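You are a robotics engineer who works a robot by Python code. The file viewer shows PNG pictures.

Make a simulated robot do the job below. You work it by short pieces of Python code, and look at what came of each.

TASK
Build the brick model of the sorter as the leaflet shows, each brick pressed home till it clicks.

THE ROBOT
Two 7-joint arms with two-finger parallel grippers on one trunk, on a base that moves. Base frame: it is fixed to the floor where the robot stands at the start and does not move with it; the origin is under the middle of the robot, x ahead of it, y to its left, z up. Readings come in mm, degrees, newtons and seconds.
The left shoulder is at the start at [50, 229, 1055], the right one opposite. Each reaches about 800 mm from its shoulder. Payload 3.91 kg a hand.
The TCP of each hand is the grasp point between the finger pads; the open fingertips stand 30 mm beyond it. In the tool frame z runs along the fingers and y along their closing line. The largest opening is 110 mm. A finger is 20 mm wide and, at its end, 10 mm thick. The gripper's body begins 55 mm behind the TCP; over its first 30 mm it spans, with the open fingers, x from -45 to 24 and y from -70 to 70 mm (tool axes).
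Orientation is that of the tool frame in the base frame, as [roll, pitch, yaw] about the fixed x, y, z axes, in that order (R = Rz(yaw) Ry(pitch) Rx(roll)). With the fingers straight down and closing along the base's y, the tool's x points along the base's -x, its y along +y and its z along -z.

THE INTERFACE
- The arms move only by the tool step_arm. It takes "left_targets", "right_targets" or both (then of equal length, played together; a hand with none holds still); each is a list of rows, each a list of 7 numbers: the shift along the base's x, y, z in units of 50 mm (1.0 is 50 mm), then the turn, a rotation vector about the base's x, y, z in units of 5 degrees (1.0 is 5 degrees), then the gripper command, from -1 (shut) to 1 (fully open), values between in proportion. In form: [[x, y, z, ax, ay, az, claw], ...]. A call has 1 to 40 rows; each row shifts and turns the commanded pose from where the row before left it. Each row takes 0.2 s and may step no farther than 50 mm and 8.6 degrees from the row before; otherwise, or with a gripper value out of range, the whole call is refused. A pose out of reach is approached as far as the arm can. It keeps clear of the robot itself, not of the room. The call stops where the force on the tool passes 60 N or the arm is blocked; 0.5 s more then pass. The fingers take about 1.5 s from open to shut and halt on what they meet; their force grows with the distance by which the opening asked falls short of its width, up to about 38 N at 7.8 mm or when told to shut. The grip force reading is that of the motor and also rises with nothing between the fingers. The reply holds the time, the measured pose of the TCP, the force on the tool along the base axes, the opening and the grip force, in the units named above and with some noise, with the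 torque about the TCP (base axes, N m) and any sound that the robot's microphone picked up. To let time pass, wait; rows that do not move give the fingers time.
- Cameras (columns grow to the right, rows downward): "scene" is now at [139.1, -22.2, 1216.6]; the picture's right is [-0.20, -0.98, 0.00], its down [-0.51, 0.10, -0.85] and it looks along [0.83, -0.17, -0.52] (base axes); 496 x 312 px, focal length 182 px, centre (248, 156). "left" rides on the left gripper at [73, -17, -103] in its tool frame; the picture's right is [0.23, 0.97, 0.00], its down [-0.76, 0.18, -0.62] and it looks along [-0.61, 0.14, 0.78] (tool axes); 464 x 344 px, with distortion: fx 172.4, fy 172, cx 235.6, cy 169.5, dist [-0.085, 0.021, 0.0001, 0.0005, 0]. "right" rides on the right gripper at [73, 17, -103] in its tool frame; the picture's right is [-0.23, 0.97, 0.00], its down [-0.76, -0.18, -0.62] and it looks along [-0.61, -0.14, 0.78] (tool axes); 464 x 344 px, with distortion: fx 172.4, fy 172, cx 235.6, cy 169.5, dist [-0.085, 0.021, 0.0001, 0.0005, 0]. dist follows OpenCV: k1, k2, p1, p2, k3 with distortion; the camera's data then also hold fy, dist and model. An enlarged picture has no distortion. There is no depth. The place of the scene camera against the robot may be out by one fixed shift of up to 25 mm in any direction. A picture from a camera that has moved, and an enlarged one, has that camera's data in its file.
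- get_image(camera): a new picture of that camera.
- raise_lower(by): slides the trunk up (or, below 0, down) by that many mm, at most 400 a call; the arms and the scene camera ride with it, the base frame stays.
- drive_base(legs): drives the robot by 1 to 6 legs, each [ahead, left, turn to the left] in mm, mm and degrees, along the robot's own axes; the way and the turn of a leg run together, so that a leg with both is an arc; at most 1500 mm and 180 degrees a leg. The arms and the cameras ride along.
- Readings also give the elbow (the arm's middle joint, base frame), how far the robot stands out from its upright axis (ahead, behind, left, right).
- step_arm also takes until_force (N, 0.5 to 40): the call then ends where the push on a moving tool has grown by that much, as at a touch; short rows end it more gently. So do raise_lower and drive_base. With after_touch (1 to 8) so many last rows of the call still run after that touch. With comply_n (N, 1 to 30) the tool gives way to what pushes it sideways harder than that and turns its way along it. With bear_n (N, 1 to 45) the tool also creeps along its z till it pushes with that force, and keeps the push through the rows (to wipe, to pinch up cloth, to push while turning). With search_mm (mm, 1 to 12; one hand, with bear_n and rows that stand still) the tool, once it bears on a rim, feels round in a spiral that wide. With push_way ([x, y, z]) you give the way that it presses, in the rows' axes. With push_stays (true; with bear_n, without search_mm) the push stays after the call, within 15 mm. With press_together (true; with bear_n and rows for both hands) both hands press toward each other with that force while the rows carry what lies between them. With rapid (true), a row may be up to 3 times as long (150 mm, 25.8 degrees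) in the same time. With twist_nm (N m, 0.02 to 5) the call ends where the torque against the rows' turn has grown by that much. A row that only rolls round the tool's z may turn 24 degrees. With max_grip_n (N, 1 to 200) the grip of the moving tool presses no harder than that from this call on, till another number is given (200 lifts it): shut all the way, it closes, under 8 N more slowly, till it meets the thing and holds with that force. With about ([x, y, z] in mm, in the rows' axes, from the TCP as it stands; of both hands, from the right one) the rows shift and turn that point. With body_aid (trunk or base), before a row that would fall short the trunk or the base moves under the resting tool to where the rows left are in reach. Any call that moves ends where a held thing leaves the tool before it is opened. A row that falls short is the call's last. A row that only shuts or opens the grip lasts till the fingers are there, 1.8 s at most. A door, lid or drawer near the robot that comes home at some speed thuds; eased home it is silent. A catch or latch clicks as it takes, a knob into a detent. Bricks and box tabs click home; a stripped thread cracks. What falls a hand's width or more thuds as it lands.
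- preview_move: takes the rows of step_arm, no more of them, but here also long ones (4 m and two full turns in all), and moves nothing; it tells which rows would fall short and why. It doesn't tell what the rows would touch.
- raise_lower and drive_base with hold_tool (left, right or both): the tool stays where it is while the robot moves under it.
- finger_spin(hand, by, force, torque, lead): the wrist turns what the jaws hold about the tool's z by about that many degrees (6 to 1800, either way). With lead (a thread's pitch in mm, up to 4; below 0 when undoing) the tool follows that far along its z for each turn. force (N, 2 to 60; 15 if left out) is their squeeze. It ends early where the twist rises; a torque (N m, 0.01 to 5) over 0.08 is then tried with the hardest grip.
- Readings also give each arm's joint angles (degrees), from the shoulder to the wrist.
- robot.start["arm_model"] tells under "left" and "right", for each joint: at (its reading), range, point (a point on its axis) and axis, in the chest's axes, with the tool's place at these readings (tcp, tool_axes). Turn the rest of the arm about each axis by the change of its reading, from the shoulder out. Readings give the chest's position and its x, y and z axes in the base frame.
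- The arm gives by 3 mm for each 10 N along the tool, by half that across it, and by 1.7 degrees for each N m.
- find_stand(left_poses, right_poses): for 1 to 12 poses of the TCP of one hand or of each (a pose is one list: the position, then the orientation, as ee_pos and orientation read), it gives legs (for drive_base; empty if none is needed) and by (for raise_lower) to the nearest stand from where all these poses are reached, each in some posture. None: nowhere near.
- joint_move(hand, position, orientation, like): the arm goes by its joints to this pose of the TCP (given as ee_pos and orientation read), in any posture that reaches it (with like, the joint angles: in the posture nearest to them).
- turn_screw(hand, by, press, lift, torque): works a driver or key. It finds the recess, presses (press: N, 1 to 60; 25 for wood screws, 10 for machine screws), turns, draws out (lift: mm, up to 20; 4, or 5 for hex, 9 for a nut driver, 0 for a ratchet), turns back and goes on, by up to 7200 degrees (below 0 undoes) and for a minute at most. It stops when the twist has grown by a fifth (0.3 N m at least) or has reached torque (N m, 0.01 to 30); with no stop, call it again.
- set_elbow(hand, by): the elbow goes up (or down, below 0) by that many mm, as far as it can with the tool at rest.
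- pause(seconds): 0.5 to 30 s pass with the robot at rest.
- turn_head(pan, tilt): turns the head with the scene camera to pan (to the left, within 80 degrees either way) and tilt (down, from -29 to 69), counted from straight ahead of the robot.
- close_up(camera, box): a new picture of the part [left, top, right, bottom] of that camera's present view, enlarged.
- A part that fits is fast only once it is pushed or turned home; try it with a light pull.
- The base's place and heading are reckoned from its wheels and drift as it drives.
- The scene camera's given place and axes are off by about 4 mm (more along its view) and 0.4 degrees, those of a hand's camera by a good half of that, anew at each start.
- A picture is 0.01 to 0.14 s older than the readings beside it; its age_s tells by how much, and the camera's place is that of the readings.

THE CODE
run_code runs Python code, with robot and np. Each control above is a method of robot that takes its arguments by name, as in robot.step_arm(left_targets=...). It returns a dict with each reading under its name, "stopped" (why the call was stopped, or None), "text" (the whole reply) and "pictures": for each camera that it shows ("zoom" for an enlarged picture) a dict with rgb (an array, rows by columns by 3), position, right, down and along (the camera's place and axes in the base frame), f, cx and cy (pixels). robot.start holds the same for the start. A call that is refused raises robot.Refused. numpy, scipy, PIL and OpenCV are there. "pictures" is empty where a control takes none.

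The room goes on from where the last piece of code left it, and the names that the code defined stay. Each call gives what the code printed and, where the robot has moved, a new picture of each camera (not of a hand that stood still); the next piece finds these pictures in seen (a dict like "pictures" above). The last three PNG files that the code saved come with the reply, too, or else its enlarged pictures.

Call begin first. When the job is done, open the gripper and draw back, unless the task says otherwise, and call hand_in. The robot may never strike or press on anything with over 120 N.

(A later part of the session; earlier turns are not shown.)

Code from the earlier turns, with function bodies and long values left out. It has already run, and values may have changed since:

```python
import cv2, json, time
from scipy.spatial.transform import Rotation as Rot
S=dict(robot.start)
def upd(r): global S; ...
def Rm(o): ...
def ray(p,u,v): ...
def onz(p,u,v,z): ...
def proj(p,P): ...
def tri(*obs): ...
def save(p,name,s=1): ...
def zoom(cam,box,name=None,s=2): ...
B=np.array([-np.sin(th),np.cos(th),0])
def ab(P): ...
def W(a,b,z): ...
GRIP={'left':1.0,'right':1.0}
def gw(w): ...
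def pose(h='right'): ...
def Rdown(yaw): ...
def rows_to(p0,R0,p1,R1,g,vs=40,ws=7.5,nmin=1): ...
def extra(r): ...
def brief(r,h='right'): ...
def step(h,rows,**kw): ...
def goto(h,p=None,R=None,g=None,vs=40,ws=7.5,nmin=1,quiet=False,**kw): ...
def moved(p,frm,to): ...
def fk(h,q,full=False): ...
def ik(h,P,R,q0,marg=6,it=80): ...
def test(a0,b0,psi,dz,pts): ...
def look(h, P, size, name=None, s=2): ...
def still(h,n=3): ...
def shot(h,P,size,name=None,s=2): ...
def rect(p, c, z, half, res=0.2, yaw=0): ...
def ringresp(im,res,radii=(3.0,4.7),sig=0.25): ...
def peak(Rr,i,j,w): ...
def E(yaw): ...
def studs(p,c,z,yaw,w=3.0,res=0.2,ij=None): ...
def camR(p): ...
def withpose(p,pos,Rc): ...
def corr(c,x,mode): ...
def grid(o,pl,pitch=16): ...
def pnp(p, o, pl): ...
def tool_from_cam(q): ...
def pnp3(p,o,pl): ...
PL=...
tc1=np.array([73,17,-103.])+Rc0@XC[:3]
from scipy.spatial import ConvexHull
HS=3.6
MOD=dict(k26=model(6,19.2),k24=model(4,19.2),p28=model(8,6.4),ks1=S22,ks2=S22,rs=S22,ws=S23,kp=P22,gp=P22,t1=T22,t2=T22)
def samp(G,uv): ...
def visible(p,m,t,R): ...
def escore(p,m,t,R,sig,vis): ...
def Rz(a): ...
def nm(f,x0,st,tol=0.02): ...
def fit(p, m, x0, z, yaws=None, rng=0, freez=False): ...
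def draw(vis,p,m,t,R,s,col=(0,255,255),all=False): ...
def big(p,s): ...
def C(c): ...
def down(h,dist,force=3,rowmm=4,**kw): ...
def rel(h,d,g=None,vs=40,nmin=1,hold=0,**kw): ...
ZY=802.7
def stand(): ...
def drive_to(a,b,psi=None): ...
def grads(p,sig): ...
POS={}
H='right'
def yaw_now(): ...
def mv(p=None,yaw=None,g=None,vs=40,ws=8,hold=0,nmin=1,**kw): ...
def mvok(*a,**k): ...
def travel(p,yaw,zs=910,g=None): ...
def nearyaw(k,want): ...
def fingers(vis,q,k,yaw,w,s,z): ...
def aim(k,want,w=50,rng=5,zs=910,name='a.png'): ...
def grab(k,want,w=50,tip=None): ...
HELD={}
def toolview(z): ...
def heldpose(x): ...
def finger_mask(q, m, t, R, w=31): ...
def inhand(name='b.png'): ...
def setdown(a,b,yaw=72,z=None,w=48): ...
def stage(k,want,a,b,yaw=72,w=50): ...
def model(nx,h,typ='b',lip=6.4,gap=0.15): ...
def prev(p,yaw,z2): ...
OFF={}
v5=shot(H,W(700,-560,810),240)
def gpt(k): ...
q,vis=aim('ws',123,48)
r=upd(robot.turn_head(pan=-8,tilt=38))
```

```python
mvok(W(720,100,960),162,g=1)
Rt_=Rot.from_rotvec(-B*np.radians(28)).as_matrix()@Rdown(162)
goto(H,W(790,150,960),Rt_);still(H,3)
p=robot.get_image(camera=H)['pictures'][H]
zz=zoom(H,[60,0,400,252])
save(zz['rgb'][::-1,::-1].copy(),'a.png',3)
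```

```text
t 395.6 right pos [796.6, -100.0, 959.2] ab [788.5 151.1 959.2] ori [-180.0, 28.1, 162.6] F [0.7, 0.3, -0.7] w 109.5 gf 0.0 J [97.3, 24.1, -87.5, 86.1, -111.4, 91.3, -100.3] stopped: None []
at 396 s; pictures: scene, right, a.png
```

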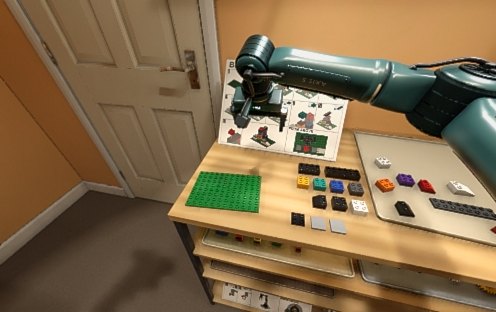

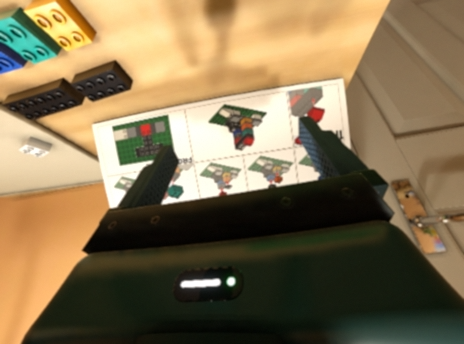

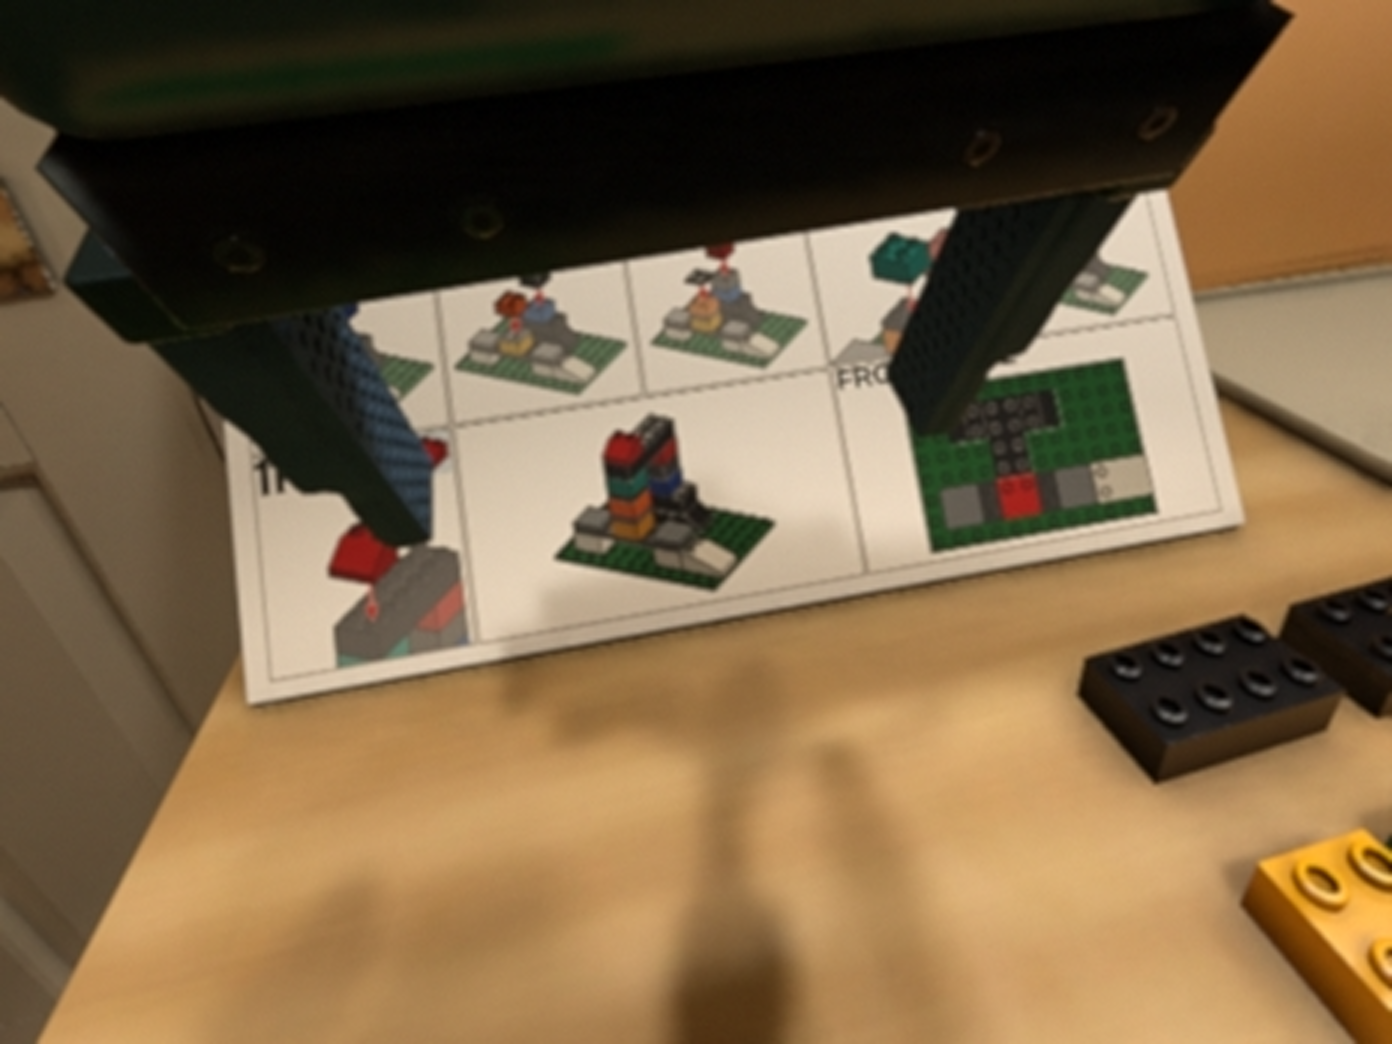

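```python
zz=zoom(H,[198,92,278,152]);save(zz['rgb'][::-1,::-1].copy(),'a.png',2)
goto(H,W(800,170,1130),Rt_);still(H,3)
p=robot.get_image(camera=H)['pictures'][H]
zz=zoom(H,[165,55,305,159]);save(zz['rgb'][::-1,::-1].copy(),'b.png',3)
```

```text
t 397.8 right pos [814.1, -83.6, 1129.6] ab [ 800.1  172.1 1129.6] ori [179.9, 27.8, 161.5] F [0.0, -0.7, -0.8] w 109.5 gf 0.2 J [113.2, 12.0, -81.4, 60.3, -102.9, 102.1, -115.3] stopped: None []
at 398 s; pictures: scene, right, a.png, b.png
```

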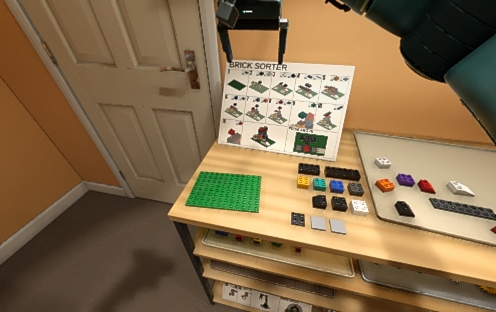

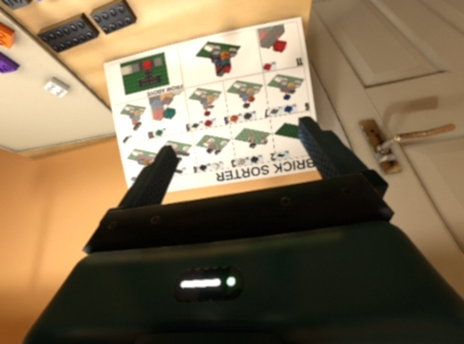

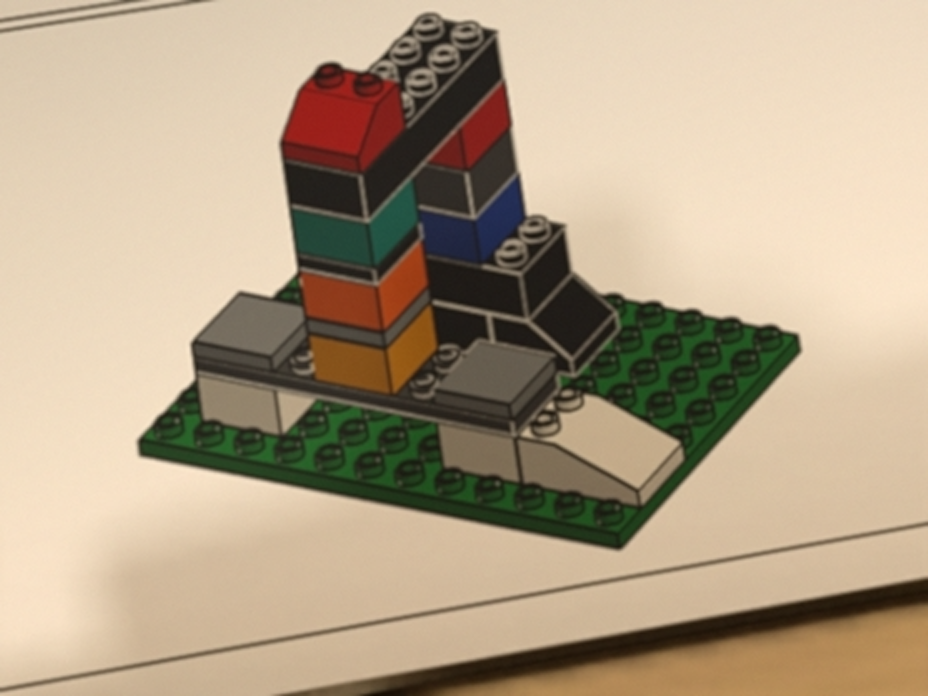

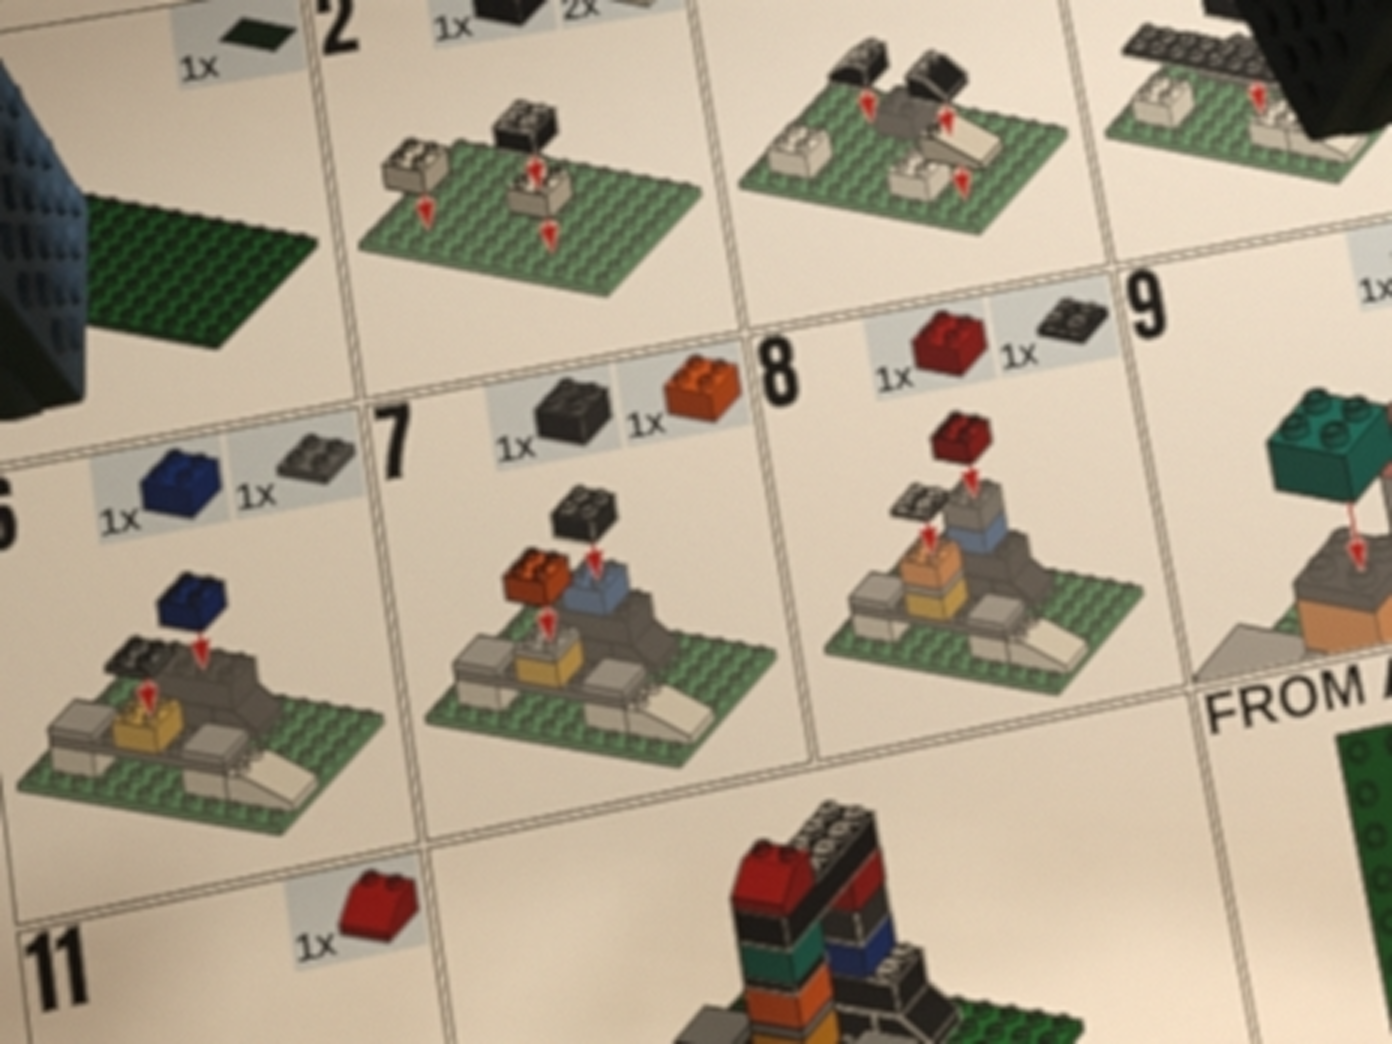

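```python
goto(H,W(720,190,1000),Rt_,quiet=True);goto(H,W(690,200,950),Rdown(162),quiet=True)
# plan: u,v,z above the plate's top, heading against the plate's long side
PLAN=dict(k22=(-16,32,0,0),w1=(-64,-32,0,0),w2=(32,-32,0,0),ws=(72,-32,0,0),ks1=(-48,32,0,180),ks2=(16,32,0,0),k24=(-16,32,19.2,0),p28=(-16,-32,19.2,0),
 yel=(-16,-32,25.6,0),t1=(-64,-32,25.6,0),t2=(32,-32,25.6,0),blue=(-16,32,38.4,0),gp=(-16,-32,44.8,0),dg=(-16,32,57.6,0),orange=(-16,-32,51.2,0),red=(-16,32,76.8,0),kp=(-16,-32,70.4,0),teal=(-16,-32,76.8,0),k26=(-16,0,96,90),rs=(-16,-32,115.2,-90))
BUILT=[]
def hull(V):
    e=ConvexHull(V).equations;return np.unique(e.round(5),axis=0)
def blocked(P,o,eq,shrink=0.3):
    # does the segment from P to o pass through the convex body?
    d=o-P;num=-(P@eq[:,:3].T+eq[:,3]+shrink);den=d@eq[:,:3].T
    with np.errstate(divide='ignore',invalid='ignore'): t=num/den
    tin=np.where(den<-1e-9,t,-np.inf).max(1);tout=np.where(den>1e-9,t,np.inf).min(1)
    par=((abs(den)<=1e-9)&(num<0)).any(1)
    return (np.maximum(tin,0)<np.minimum(tout,1))&~par
def box(x,y,z): return np.array([(a,b,c) for a in x for b in y for c in z],float)
def platemodel():
    P=[];T=[];N1=[];N2=[];Wt=[]
    L,Wd=95.8,63.8;cs=[(-L,-Wd),(L,-Wd),(L,Wd),(-L,Wd)];ns=[(0,-1,0),(1,0,0),(0,1,0),(-1,0,0)]
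    for i in range(4):
        a=np.array(cs[i]);b=np.array(cs[(i+1)%4]);l=np.linalg.norm(b-a)
        for t in (np.arange(int(l))+.5)/int(l):
            for z,n2 in((0,(0,0,1)),(-6.4,(0,0,-1))):
                P.append([*(a+t*(b-a)),z]);T.append([*((b-a)/l),0]);N1.append(ns[i]);N2.append(n2);Wt.append(1.5)
    for i in range(12):
        for j in range(8):
            x,y=(i-5.5)*16,(j-3.5)*16
            for t in np.arange(12)*2*np.pi/12+0.1*(i+j):
                c,s=np.cos(t),np.sin(t)
                for r,z,n in((2.95,HS,(0,0,1)),(4.55,HS,(0,0,1)),(4.75,0,(c,s,-0.15))):
                    P.append([x+r*c,y+r*s,z]);T.append([-s,c,0]);N1.append(n);N2.append(n);Wt.append(0.6)
    return dict(P=np.array(P),T=np.array(T,float),N1=np.array(N1,float),N2=np.array(N2,float),W=np.array(Wt))
PM=platemodel()
def inplate(k):
    u,v,z,a=PLAN[k];return np.array([u,v,z],float),Rz(a)
def buildmodel(keys,plate=True):
    ms=[(PM,np.zeros(3),np.eye(3))] if plate else []
    ms+=[(MOD[k],*inplate(k)) for k in keys]
    M={n:np.vstack([m[n]@R.T+(t if n=='P' else 0) for m,t,R in ms]) for n in('P','T','N1','N2')}
    M['W']=np.concatenate([m['W']*(1 if m is PM else 1.5) for m,t,R in ms]);return M
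def occluders(q,pl,hand=True,heldkey=None):
    Rp=Rz(pl[3]);out=[]
    for k in BUILT:
        t,R=inplate(k);out.append((hull((MOD[k]['V']@R.T+t)@Rp.T+pl[:3]),0.3))
    if hand:
        tcp,Rt=tool_from_cam(q);w=S['right_gripper_width']/2
        Bx=[box((-11,11),(s*w,s*(w+11)),(-60,30.5)) for s in(-1,1)]+[box((-12,12),(s*w,s*(w+19)),(-60,12)) for s in(-1,1)]+[box((-45,26),(-72,72),(-95,-54))]
        if HELD:
            t,R=heldpose(np.r_[HELD['t'],0,0]);m=MOD[HELD['k']];V=np.vstack([m['V'],m['V']+[0,0,3 if m['st'] else 0]])
            Bx.append(V@R.T+t)
        out+=[(hull(V@Rt.T+tcp),-1.2) for V in Bx]
    return out
def scenevis(q,M,pl,hand=True):
    Rp=Rz(pl[3]);v=visible(q,M,pl[:3],Rp);P=M['P']@Rp.T+pl[:3];o=np.array(q['position'])
    for eq,sh in occluders(q,pl,hand): v&=~blocked(P,o,eq,sh)
    uv=proj(q,P);Hh,Wd=q['rgb'].shape[:2]
    return v&(uv[:,0]>4)&(uv[:,0]<Wd-5)&(uv[:,1]>4)&(uv[:,1]<Hh-5)&((P-o)@q['along']>20)
def locate(q,pl0,rng=0,hand=True,M=None):
    M=buildmodel(BUILT) if M is None else M;pl=np.array(pl0,float)
    ppm=q['f']/np.dot(pl[:3]-q['position'],q['along']);sg=lambda mm:round(max(0.8,mm*ppm),1)
    v=scenevis(q,M,pl,hand);f=lambda x,s:-escore(q,M,x[:3],Rz(x[3]),sg(s),v)
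    if rng:
        g=np.arange(-rng,rng+.1,1.5);c=min(((f(pl+[dx,dy,0,0],0.9),dx,dy) for dx in g for dy in g));pl=pl+[c[1],c[2],0,0]
    pl,s=nm(lambda x:f(x,0.7),pl,[.8,.8,.8,.5],0.05)
    v=scenevis(q,M,pl,hand)
    pl,s=nm(lambda x:f(x,0.25),pl,[.3,.3,.4,.2],0.01)
    return pl,s,M,v
def overlay(q,M,v,pl,s=2,every=1):
    im=big(q,s)
    for u in proj(q,(M['P'][v]@Rz(pl[3]).T+pl[:3]))[::every]: cv2.circle(im,(int(round((u[0]+.5)*s-.5)),int(round((u[1]+.5)*s-.5))),1,(0,255,255),-1)
    return im
PB=np.r_[PL[:2],PL[2]-HS,PL[3]]
res_=[]
for yaw,off in[(167,30),(122,30),(77,30)]:
    mvok(np.r_[PB[:2],900]-Rdown(yaw)[:,0]*off,yaw,hold=3)
    q=C(shot(H,PB[:3],210));t0=time.time();pl,s,M,v=locate(q,PB,7.5 if not res_ else 3);print(pl.round(2),round(s,3),v.sum(),round(time.time()-t0,1));res_.append(pl);PB=np.mean(res_,0)
    save(overlay(q,M,v,pl,3),'v%d.png'%len(res_))
```

```text
[ 699.99    4.72  805.41 -103.27] 0.287 2952 1.3
[ 699.96    5.1   804.95 -103.12] 0.277 2764 0.7
[ 699.94    4.86  805.29 -103.19] 0.292 2693 0.6
at 406 s; pictures: scene, right, v1.png, v2.png, v3.png
```

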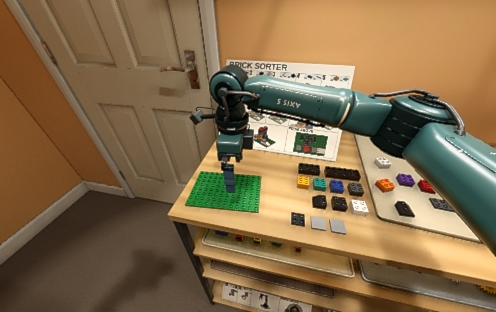

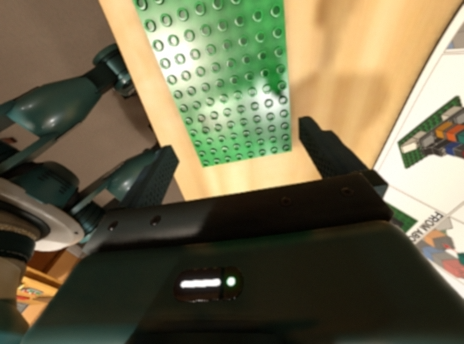

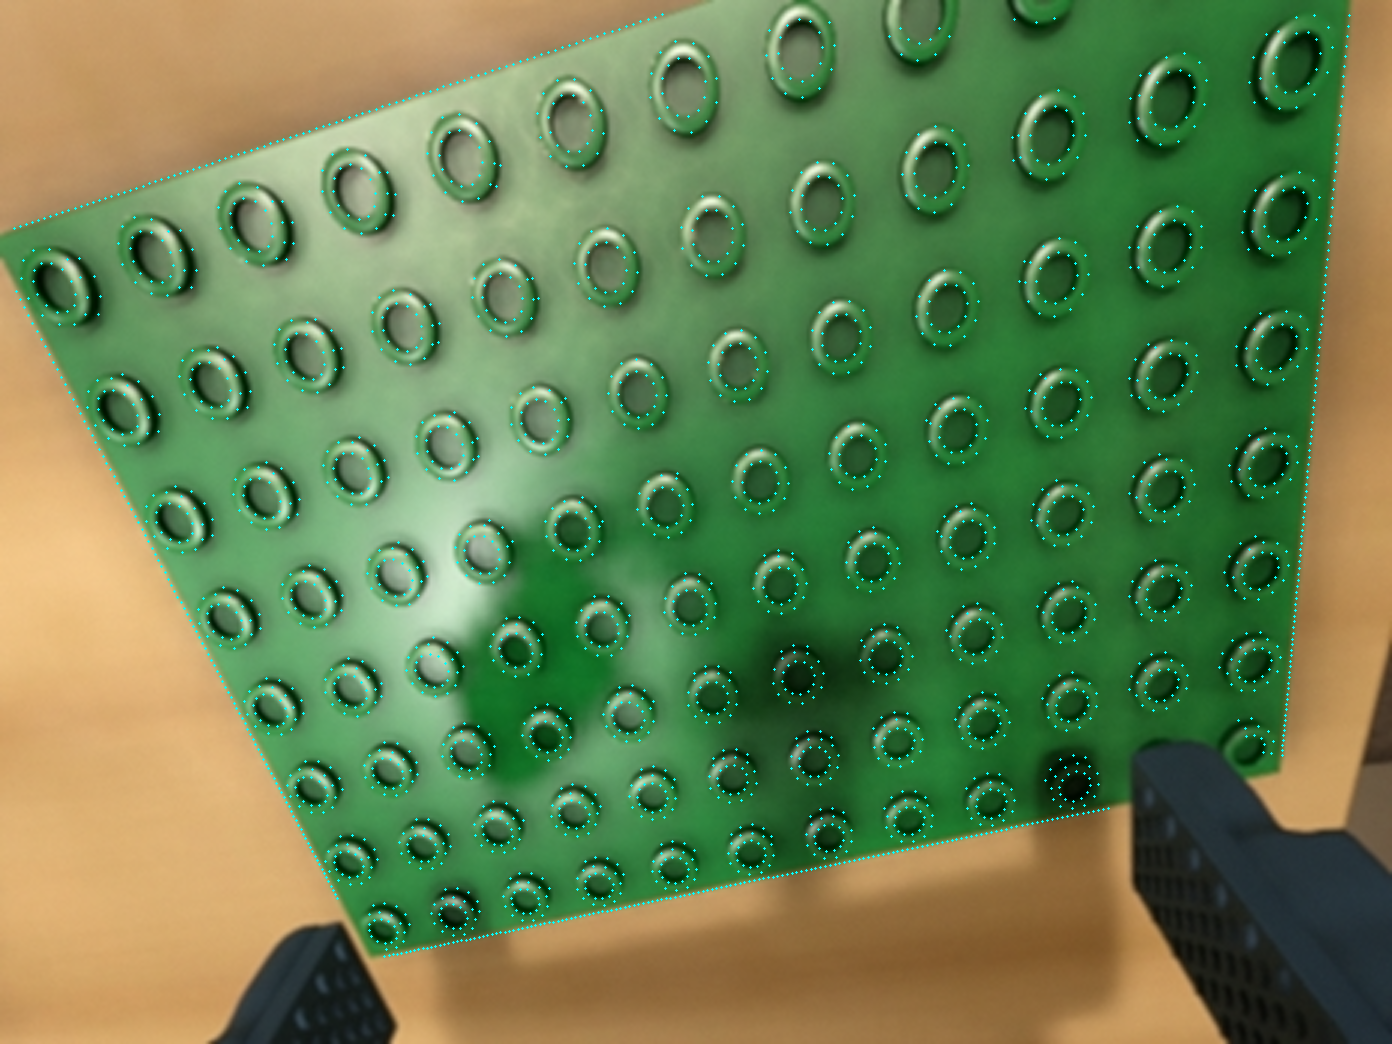

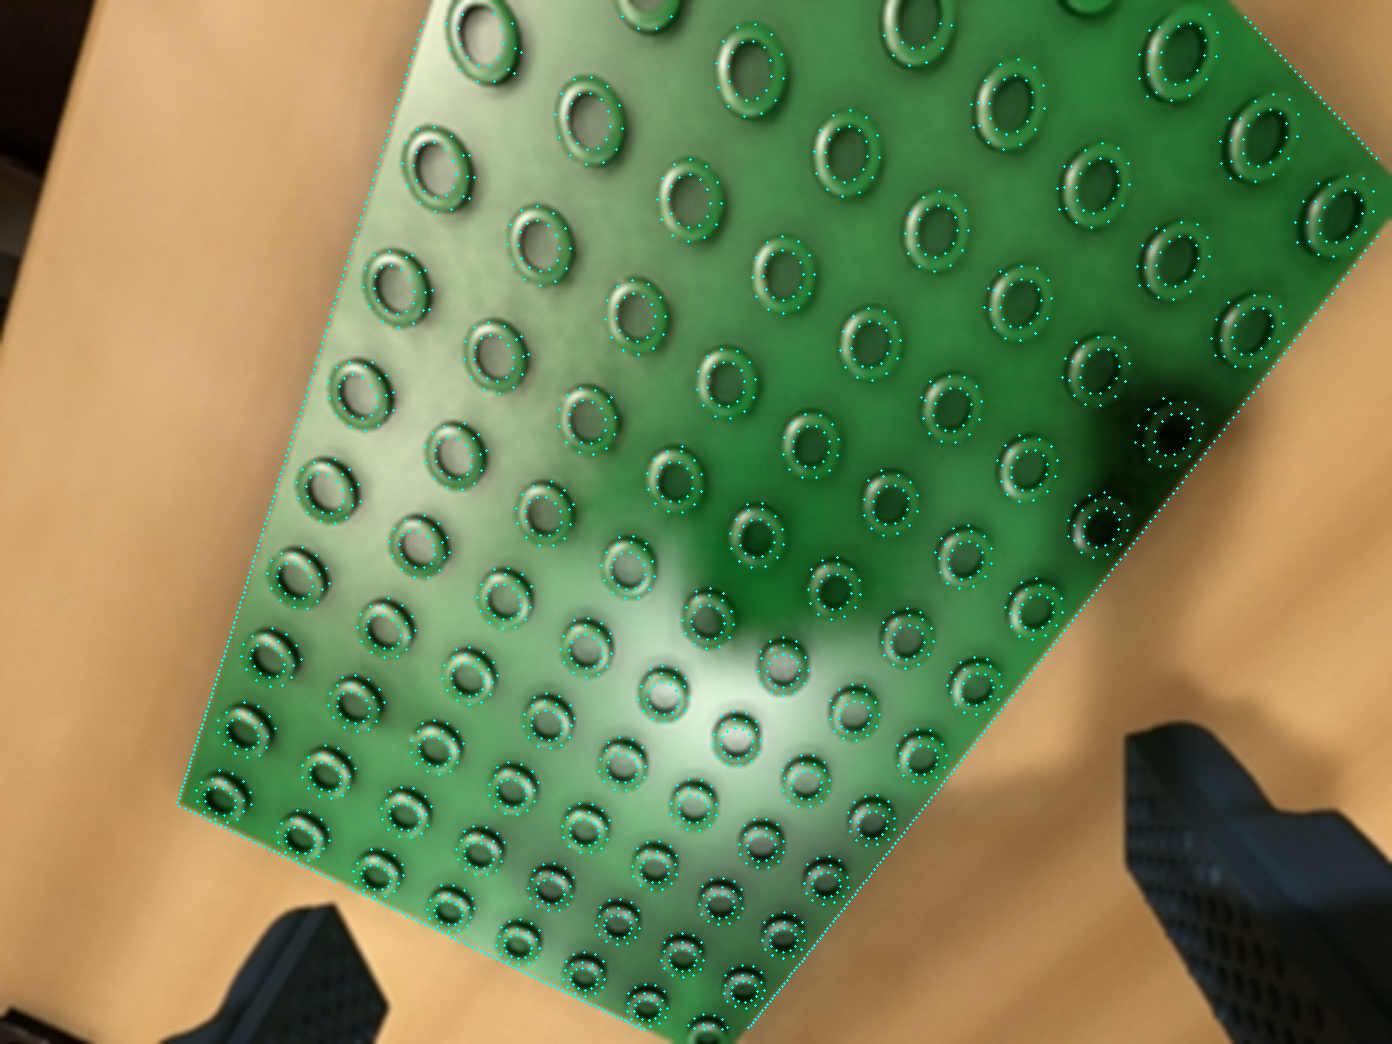

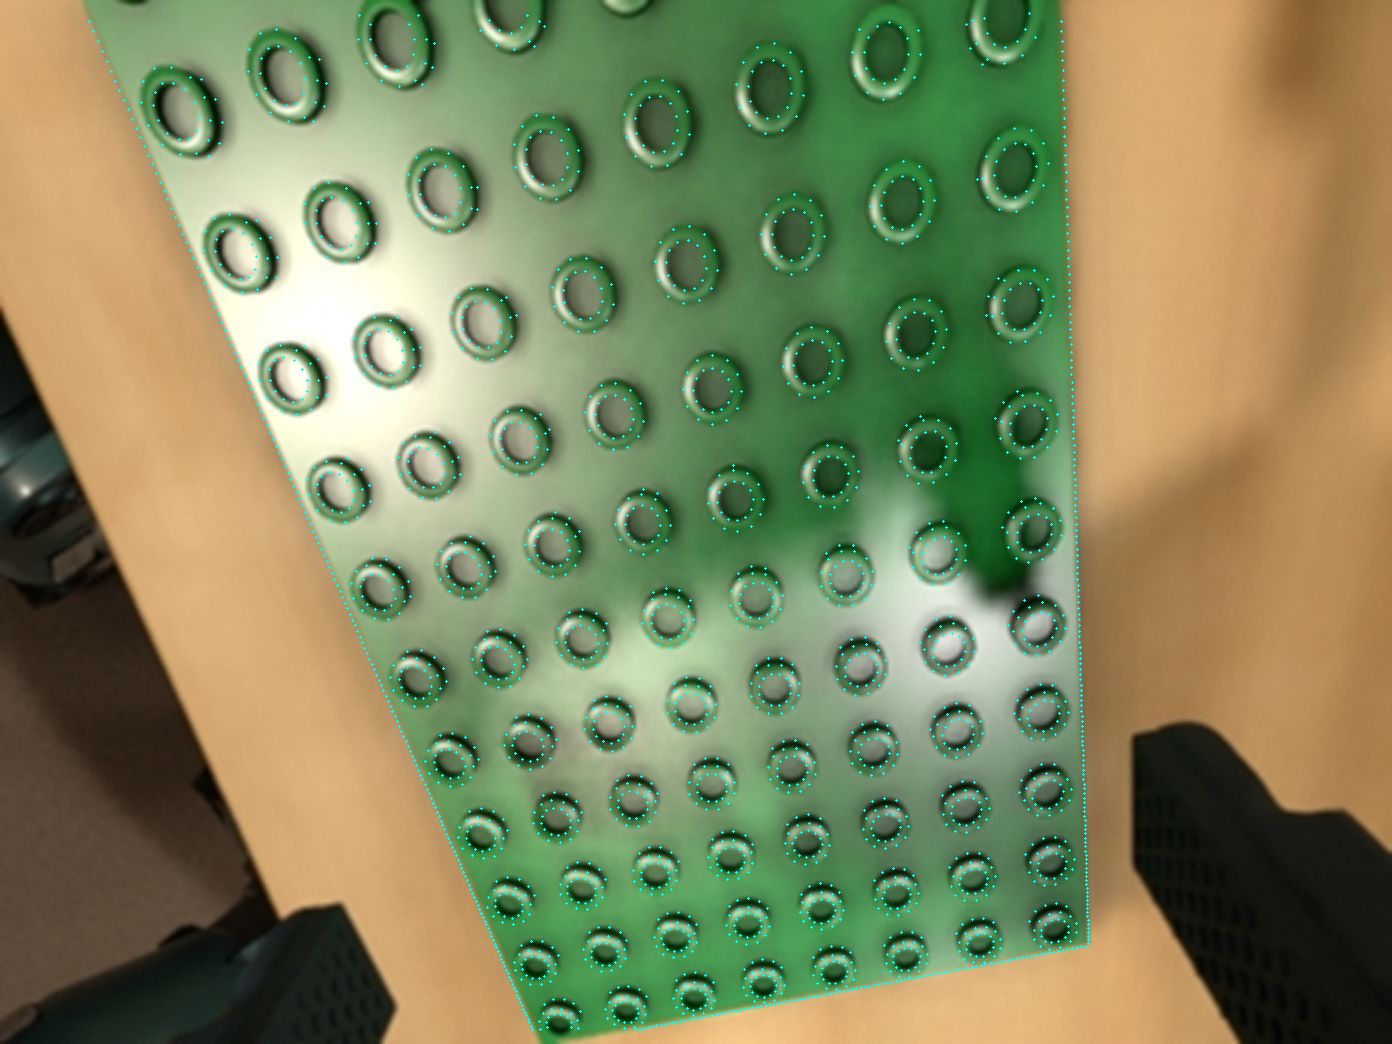

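```python
def target(k,pl):
    t,R=inplate(k);return pl[:3]+Rz(pl[3])@t,pl[3]+PLAN[k][3]
LAST={}
def measure(name=None,size=200,rng=0,note=''):
    global PB
    k=HELD['k'];T,_=target(k,PB)
    q=C(shot(H,T*[1,1,0]+[0,0,0.5*(T[2]+PB[2])],size));pl,s,M,v=locate(q,PB,rng)
    tcp,Rt=tool_from_cam(q);T,ya=target(k,pl);t=HELD['t']*[1,0,1]
    e=T-(tcp+Rt@t);ty=np.degrees(np.arctan2(Rt[1,0],Rt[0,0]));ey=(ya-ty+45)%90-45
    Rp=Rz(pl[3]);print('  ',note,'off target (u,v)',(-Rp.T@e)[:2].round(2),'above',round(-e[2],2),'yaw',round(-ey,2),'| plate',(pl-PB).round(1),round(s,2),'F',S['right_contact_force'])
    LAST.update(q=q,pl=pl,M=M,v=v)
    if np.linalg.norm((pl-PB)[:2])>1.6 or abs(pl[3]-PB[3])>0.4: PB=np.r_[pl[:2],PB[2],pl[3]];print('   plate pose updated')
    if name:
        im=overlay(q,M,v,pl,2);tt,RR=heldpose(np.r_[t,0,0]);draw(im,q,MOD[k],tcp+Rt@tt,Rt@RR,2,(255,0,255));save(im,name)
    return e,ey
def nudge(d,dyaw=0,level=False,vs=10,hold=2,**kw):
    d=np.array(d,float);n=int(max(1,np.ceil(np.linalg.norm(d)/vs)));g=GRIP[H]
    rows=[list(map(float,np.r_[d/n/50,0,0,dyaw/n/5,g])) for _ in range(n)]
    if level:
        _,R0=pose(H);tilt=Rot.from_matrix(Rdown(yaw_now())@R0.T).as_rotvec(degrees=True);rows[0][3]+=float(tilt[0]/5);rows[0][4]+=float(tilt[1]/5)
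    r=step(H,rows+[[0,0,0,0,0,0,g]]*hold,**kw)
    if r['stopped'] or extra(r):brief(r)
    return r
def topz():
    return PB[2]+max([PLAN[k][2]+MOD[k]['h'] for k in BUILT]+[0])+HS
def bring(want,h1=14,bias=(0,0)):
    k=HELD['k'];T,ya=target(k,PB);m=MOD[k];per=90 if(m['nx']==2 and m['typ']!='s') else (180 if m['typ']!='s' else 360)
    y0=ya-HELD['rel'];yaw=y0+per*round((want-y0)/per)
    assert abs(yaw-want)<10,(yaw,want)
    p=T-Rdown(yaw)@(HELD['t']*[1,0,1])+Rz(PB[3])@np.r_[bias,0]
    travel(p+[0,0,h1],yaw,max(905,topz()+HELD['t'][2]+25));nudge([0,0,0],level=True,hold=3)
def align(h,tol=0.35,bias=(0,0),n=5,name=None):
    b=Rz(PB[3])@np.r_[bias,h]
    for i in range(n+1):
        e,ey=measure(name)
        d=e+b
        if (np.linalg.norm(d[:2])<tol and abs(d[2])<1.2 and abs(ey)<0.35) or i==n: return d
        if np.linalg.norm(d[:2])>6 or abs(ey)>4: raise RuntimeError('far off')
        nudge(d,ey if abs(ey)>0.2 else 0,level=(i==0))
old=POS['k22'].copy()
q,vis=aim('k22',72,46,rng=7.5);sh=POS['k22']-old;print(sh)
for k in('dg','blue','yel','w2','teal','k24','k26','ks1','t1','t2','kp','ws','gp'):POS[k][:2]+=sh[:2]
grab('k22',72,46);inhand();bring(77);align(6.5,name='c.png')
```

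```text
k22 fit [ 611.5 -280.8   71.8] moved [-1.9  5.1 -0.2] score 0.306
[-1.93351023  5.13629895  0.         -0.19580095]
gripped k22 w 30.5 gf 38.2 F [0.4, -0.7, 1.1] tip 7.9 []
in hand: expected [-0.2 -0.2 37.9] fit [-0.08 -0.11 39.76] 0.333 with tilt/yaw [-2.300e-01 -1.300e-01  3.988e+01 -2.900e-01  3.000e-02] 0.336
    off target (u,v) [-1.96 -1.11] above 13.3 yaw -0.07 | plate [-0.2 -0.1 -0.4 -0. ] 0.32 F [0.3, 0.1, -0.5]
    off target (u,v) [0.07 0.82] above 6.38 yaw 0.48 | plate [-0.8 -0.2  1.7  0. ] 0.33 F [-0.4, -0.2, -0.5]
    off target (u,v) [ 0.33 -0.1 ] above 7.38 yaw -0.03 | plate [-1.   0.2  0.  -0. ] 0.35 F [0.2, 0.9, -0.4]
at 421 s; pictures: scene, right, a.png, b.png, c.png
```

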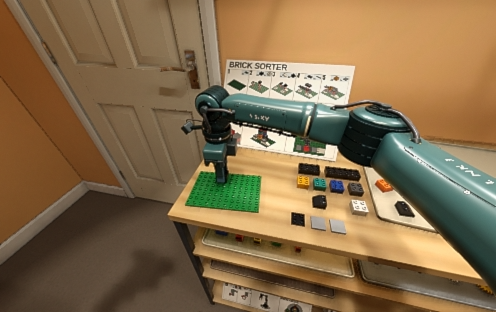

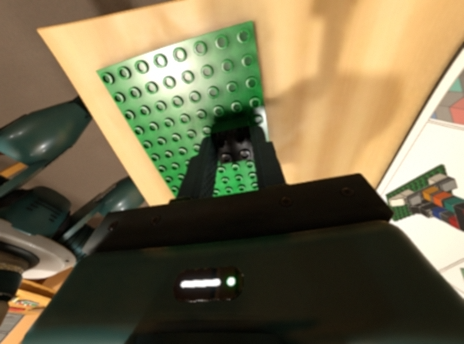

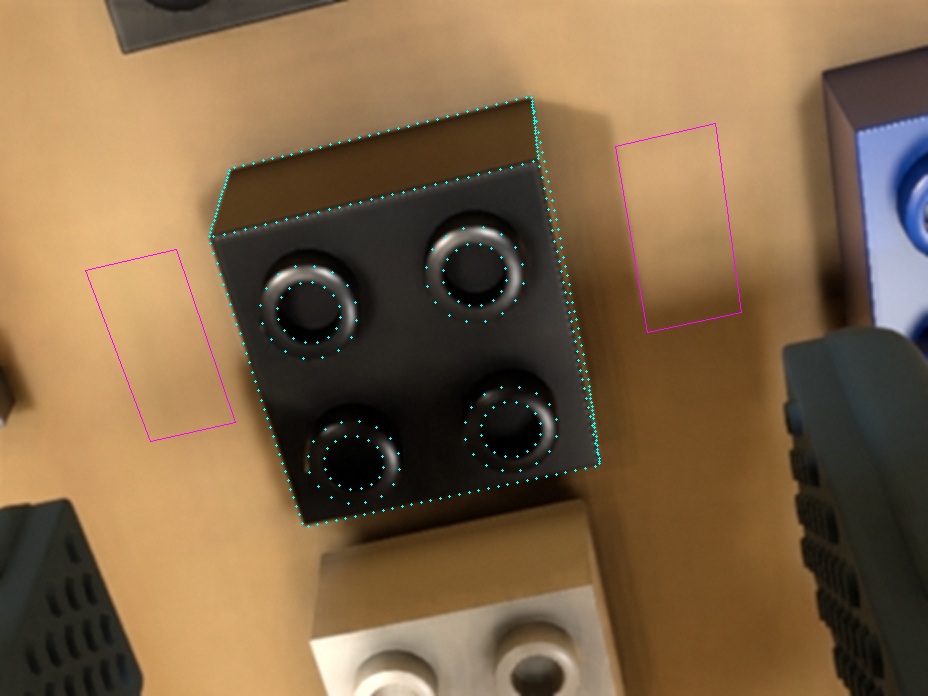

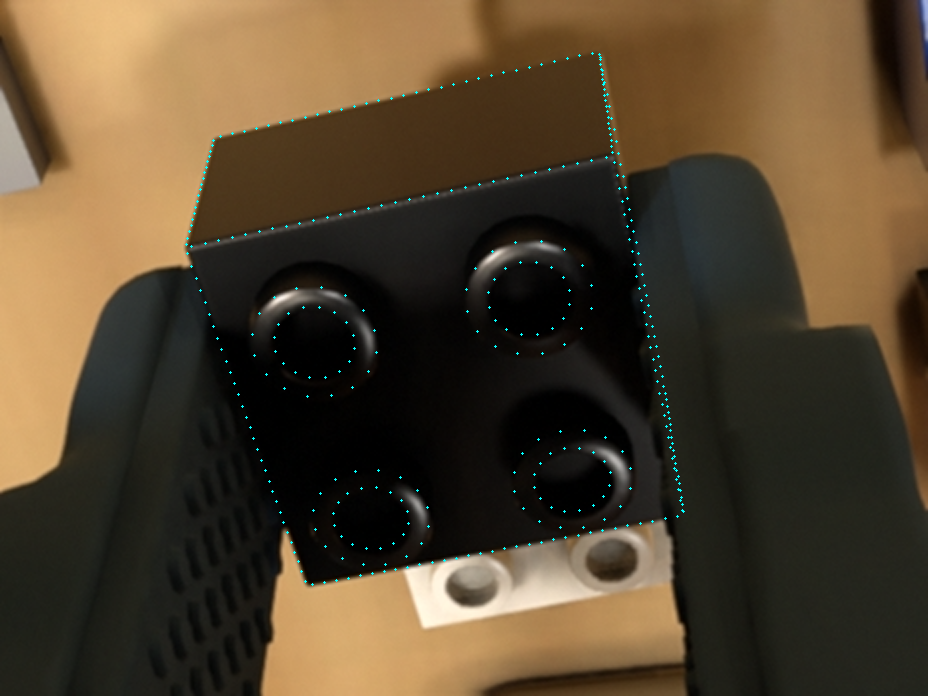

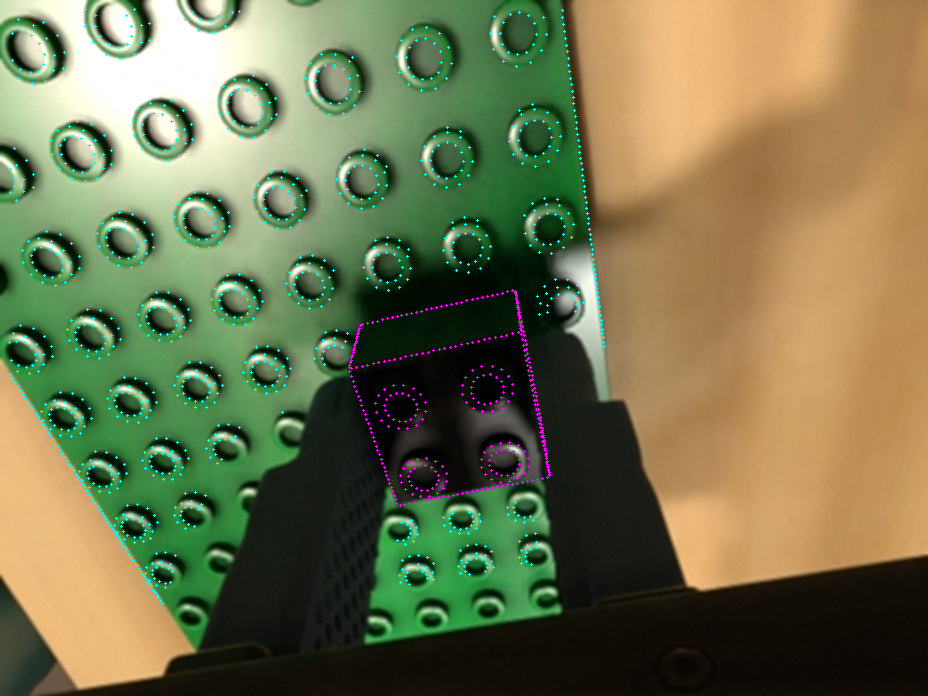

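```python
r=down(H,9,3,1.5);brief(r)
measure()
r=step(H,[[0,0,0,0,0,0,-1]]*8,bear_n=20,search_mm=2);print(r['text'])
measure('c.png')
```

```text
t 422.7 right pos [733.8, 12.9, 848.6] ab [693.9 239.  848.6] ori [179.5, -0.1, 76.8] F [0.2, 0.1, -0.8] w 30.5 gf 37.6 J [85.3, 8.0, -86.1, 70.1, -95.8, 91.2, -13.4] stopped: stopped in row 5 (right hand): the force on the tool changed by as much as was asked; the commanded pose now lies on the row's line, as far along as the tool got ["stopped in row 5 (right hand): the force on the tool changed by as much as was asked; the commanded pose now lies on the row's line, as far along as the tool got"]
    off target (u,v) [0.47 0.04] above 2.25 yaw -0.01 | plate [-0.7  0.7  0.4 -0. ] 0.33 F [0.2, 0.1, -0.8]
t: 435.1
left_ee_pos: [510.7, 358.6, 1031.9]
left_orientation: [180.0, 0.2, 31.5]
left_contact_force: [0.5, -0.4, 0.0]
left_mean force: [0.02, 0.06, -0.01]
left_moment: [0.01, 0.02, 0.0]
left_gripper_width: 110.1
left_grip_force: 0.0
left_joint angles: [119.8, 82.0, -86.5, 122.4, -67.1, 115.0, 75.6]
left_elbow: [302.8, 531.3, 1087.4]
right_ee_pos: [735.4, 12.2, 844.7]
right_orientation: [179.7, 0.0, 75.6]
right_contact_force: [-0.4, -0.5, 0.3]
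right_mean force: [0.06, -0.07, 7.59]
right_moment: [-0.02, 0.03, -0.02]
right_gripper_width: 30.5
right_grip_force: 38.0
right_joint angles: [85.1, 7.9, -86.3, 69.5, -95.7, 91.1, -12.7]
right_elbow: [578.4, -245.2, 1031.3]
right joints allow a turn about the tool's z of: [190.0, -160.0]
the right tool went since the first touch: [1.4, -1.1, -2.9]
trunk travel left (down, up): [-276.0, 227.0]
robot x, y, heading: [215.3, -0.5, 1.5]
stands out: [581.0, 295.0, 596.0, 314.0]
chest position: [213.7, -4.4, 1055.1]
chest axes: [[0.9996, 0.0277, 0.0001], [-0.0277, 0.9996, 0.0], [-0.0001, 0.0, 1.0]]
head pan, tilt: [-8.1, 38.0]
heard: click
stopped in row 8 (right hand): it sank and bears again, or is held from two sides; the commanded pose is now the measured one
    off target (u,v) [0.54 0.06] above -0.94 yaw -0.04 | plate [ 0.4 -0.2  0.2 -1.1] 0.33 F [-0.4, -0.5, 0.3]
   plate pose updated
at 435 s; pictures: scene, right, c.png
```

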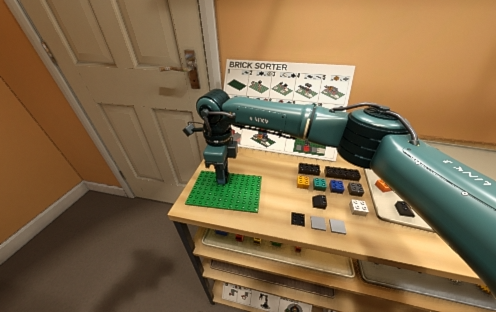

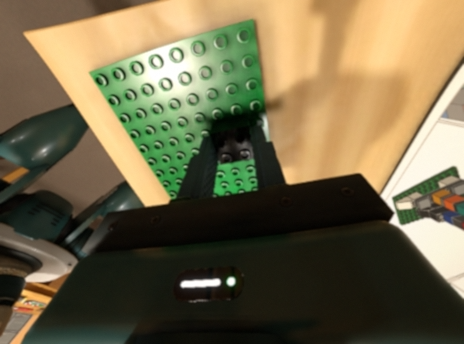

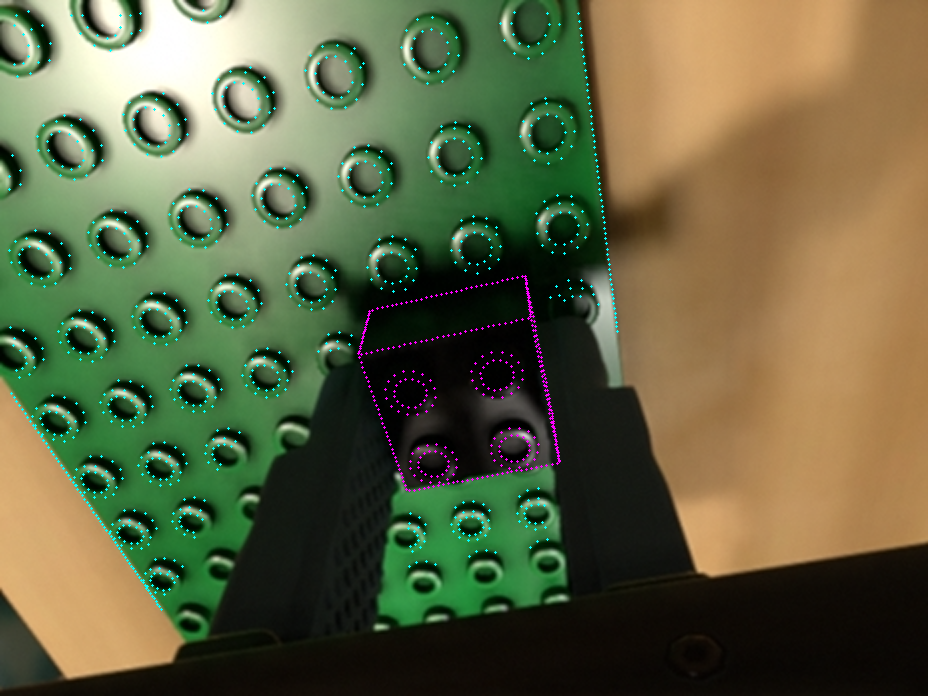

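```python
def inhand2(name='b.png'):
    im=inhand(name);t=HELD['t'];HELD['t']=t+(tc1-t)*0.0066;return im
def release(w=44,up=40):
    k=HELD['k'];r=step(H,[[0,0,0,0,0,0,gw(w)]]);still(H,1);HELD.clear()
    if extra(r):print(extra(r))
    r=rel(H,[0,0,up],vs=12,hold=2)
    if r['stopped'] or extra(r):brief(r)
    if k not in BUILT:BUILT.append(k)
def check(k,name='c.png',size=170):
    global PB
    T,_=target(k,PB);q=C(shot(H,T,size));pl,s,M,v=locate(q,PB,1.5);print('check',k,'plate',pl.round(1),round(s,3));PB=np.r_[pl[:2],PB[2],pl[3]]
    im=overlay(q,M,v,pl,2)
    if name:save(im,name)
    return im
release();check('k22','a.png')
for k,x in dict(red=(493,-611,5),orange=(655.2,-441.5,6.2),w1=(745,-505,-4.8),p28=(564.2,-585.7,66.8),rs=(636,-555,244.4),purple=(666,-513,67.8)).items(): POS[k]=np.array([x[0],x[1]+5,ZY,x[2]])
q,vis=aim('w2',72,46,name='z_.png');grab('w2',72,46);inhand2();bring(77);align(6.5,name='c.png')
```

```text
check k22 plate [ 701.1    4.5  805.2 -104.2] 0.314
w2 fit [ 596.  -322.9   71.9] moved [ 1.3 -1.6 -0.1] score 0.451
gripped w2 w 30.5 gf 37.8 F [-0.7, -0.5, 0.4] tip 8.9 []
in hand: expected [ 0.9 -0.1 38.9] fit [ 0.67  0.27 38.03] 0.331 with tilt/yaw [ 0.53  0.13 38.11 -0.31  0.8 ] 0.352
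    off target (u,v) [2.78 0.84] above 12.81 yaw -0.11 | plate [-0.4  0.3  1.1 -0. ] 0.32 F [-0.8, 0.1, -0.2]
    off target (u,v) [-0.51  0.41] above 6.39 yaw -0.1 | plate [-0.7 -0.5  0.2 -0. ] 0.29 F [0.4, 0.6, 0.2]
    off target (u,v) [ 0.58 -0.43] above 6.22 yaw -0.1 | plate [ 0.2  0.3  0.6 -0.1] 0.31 F [-0.3, -1.1, -0.3]
    off target (u,v) [-0.1   0.22] above 6.81 yaw -0.11 | plate [-0.6 -0.3  0.8 -0.1] 0.31 F [0.2, -0.5, 0.6]
at 454 s; pictures: scene, right, z_.png, b.png, c.png
```

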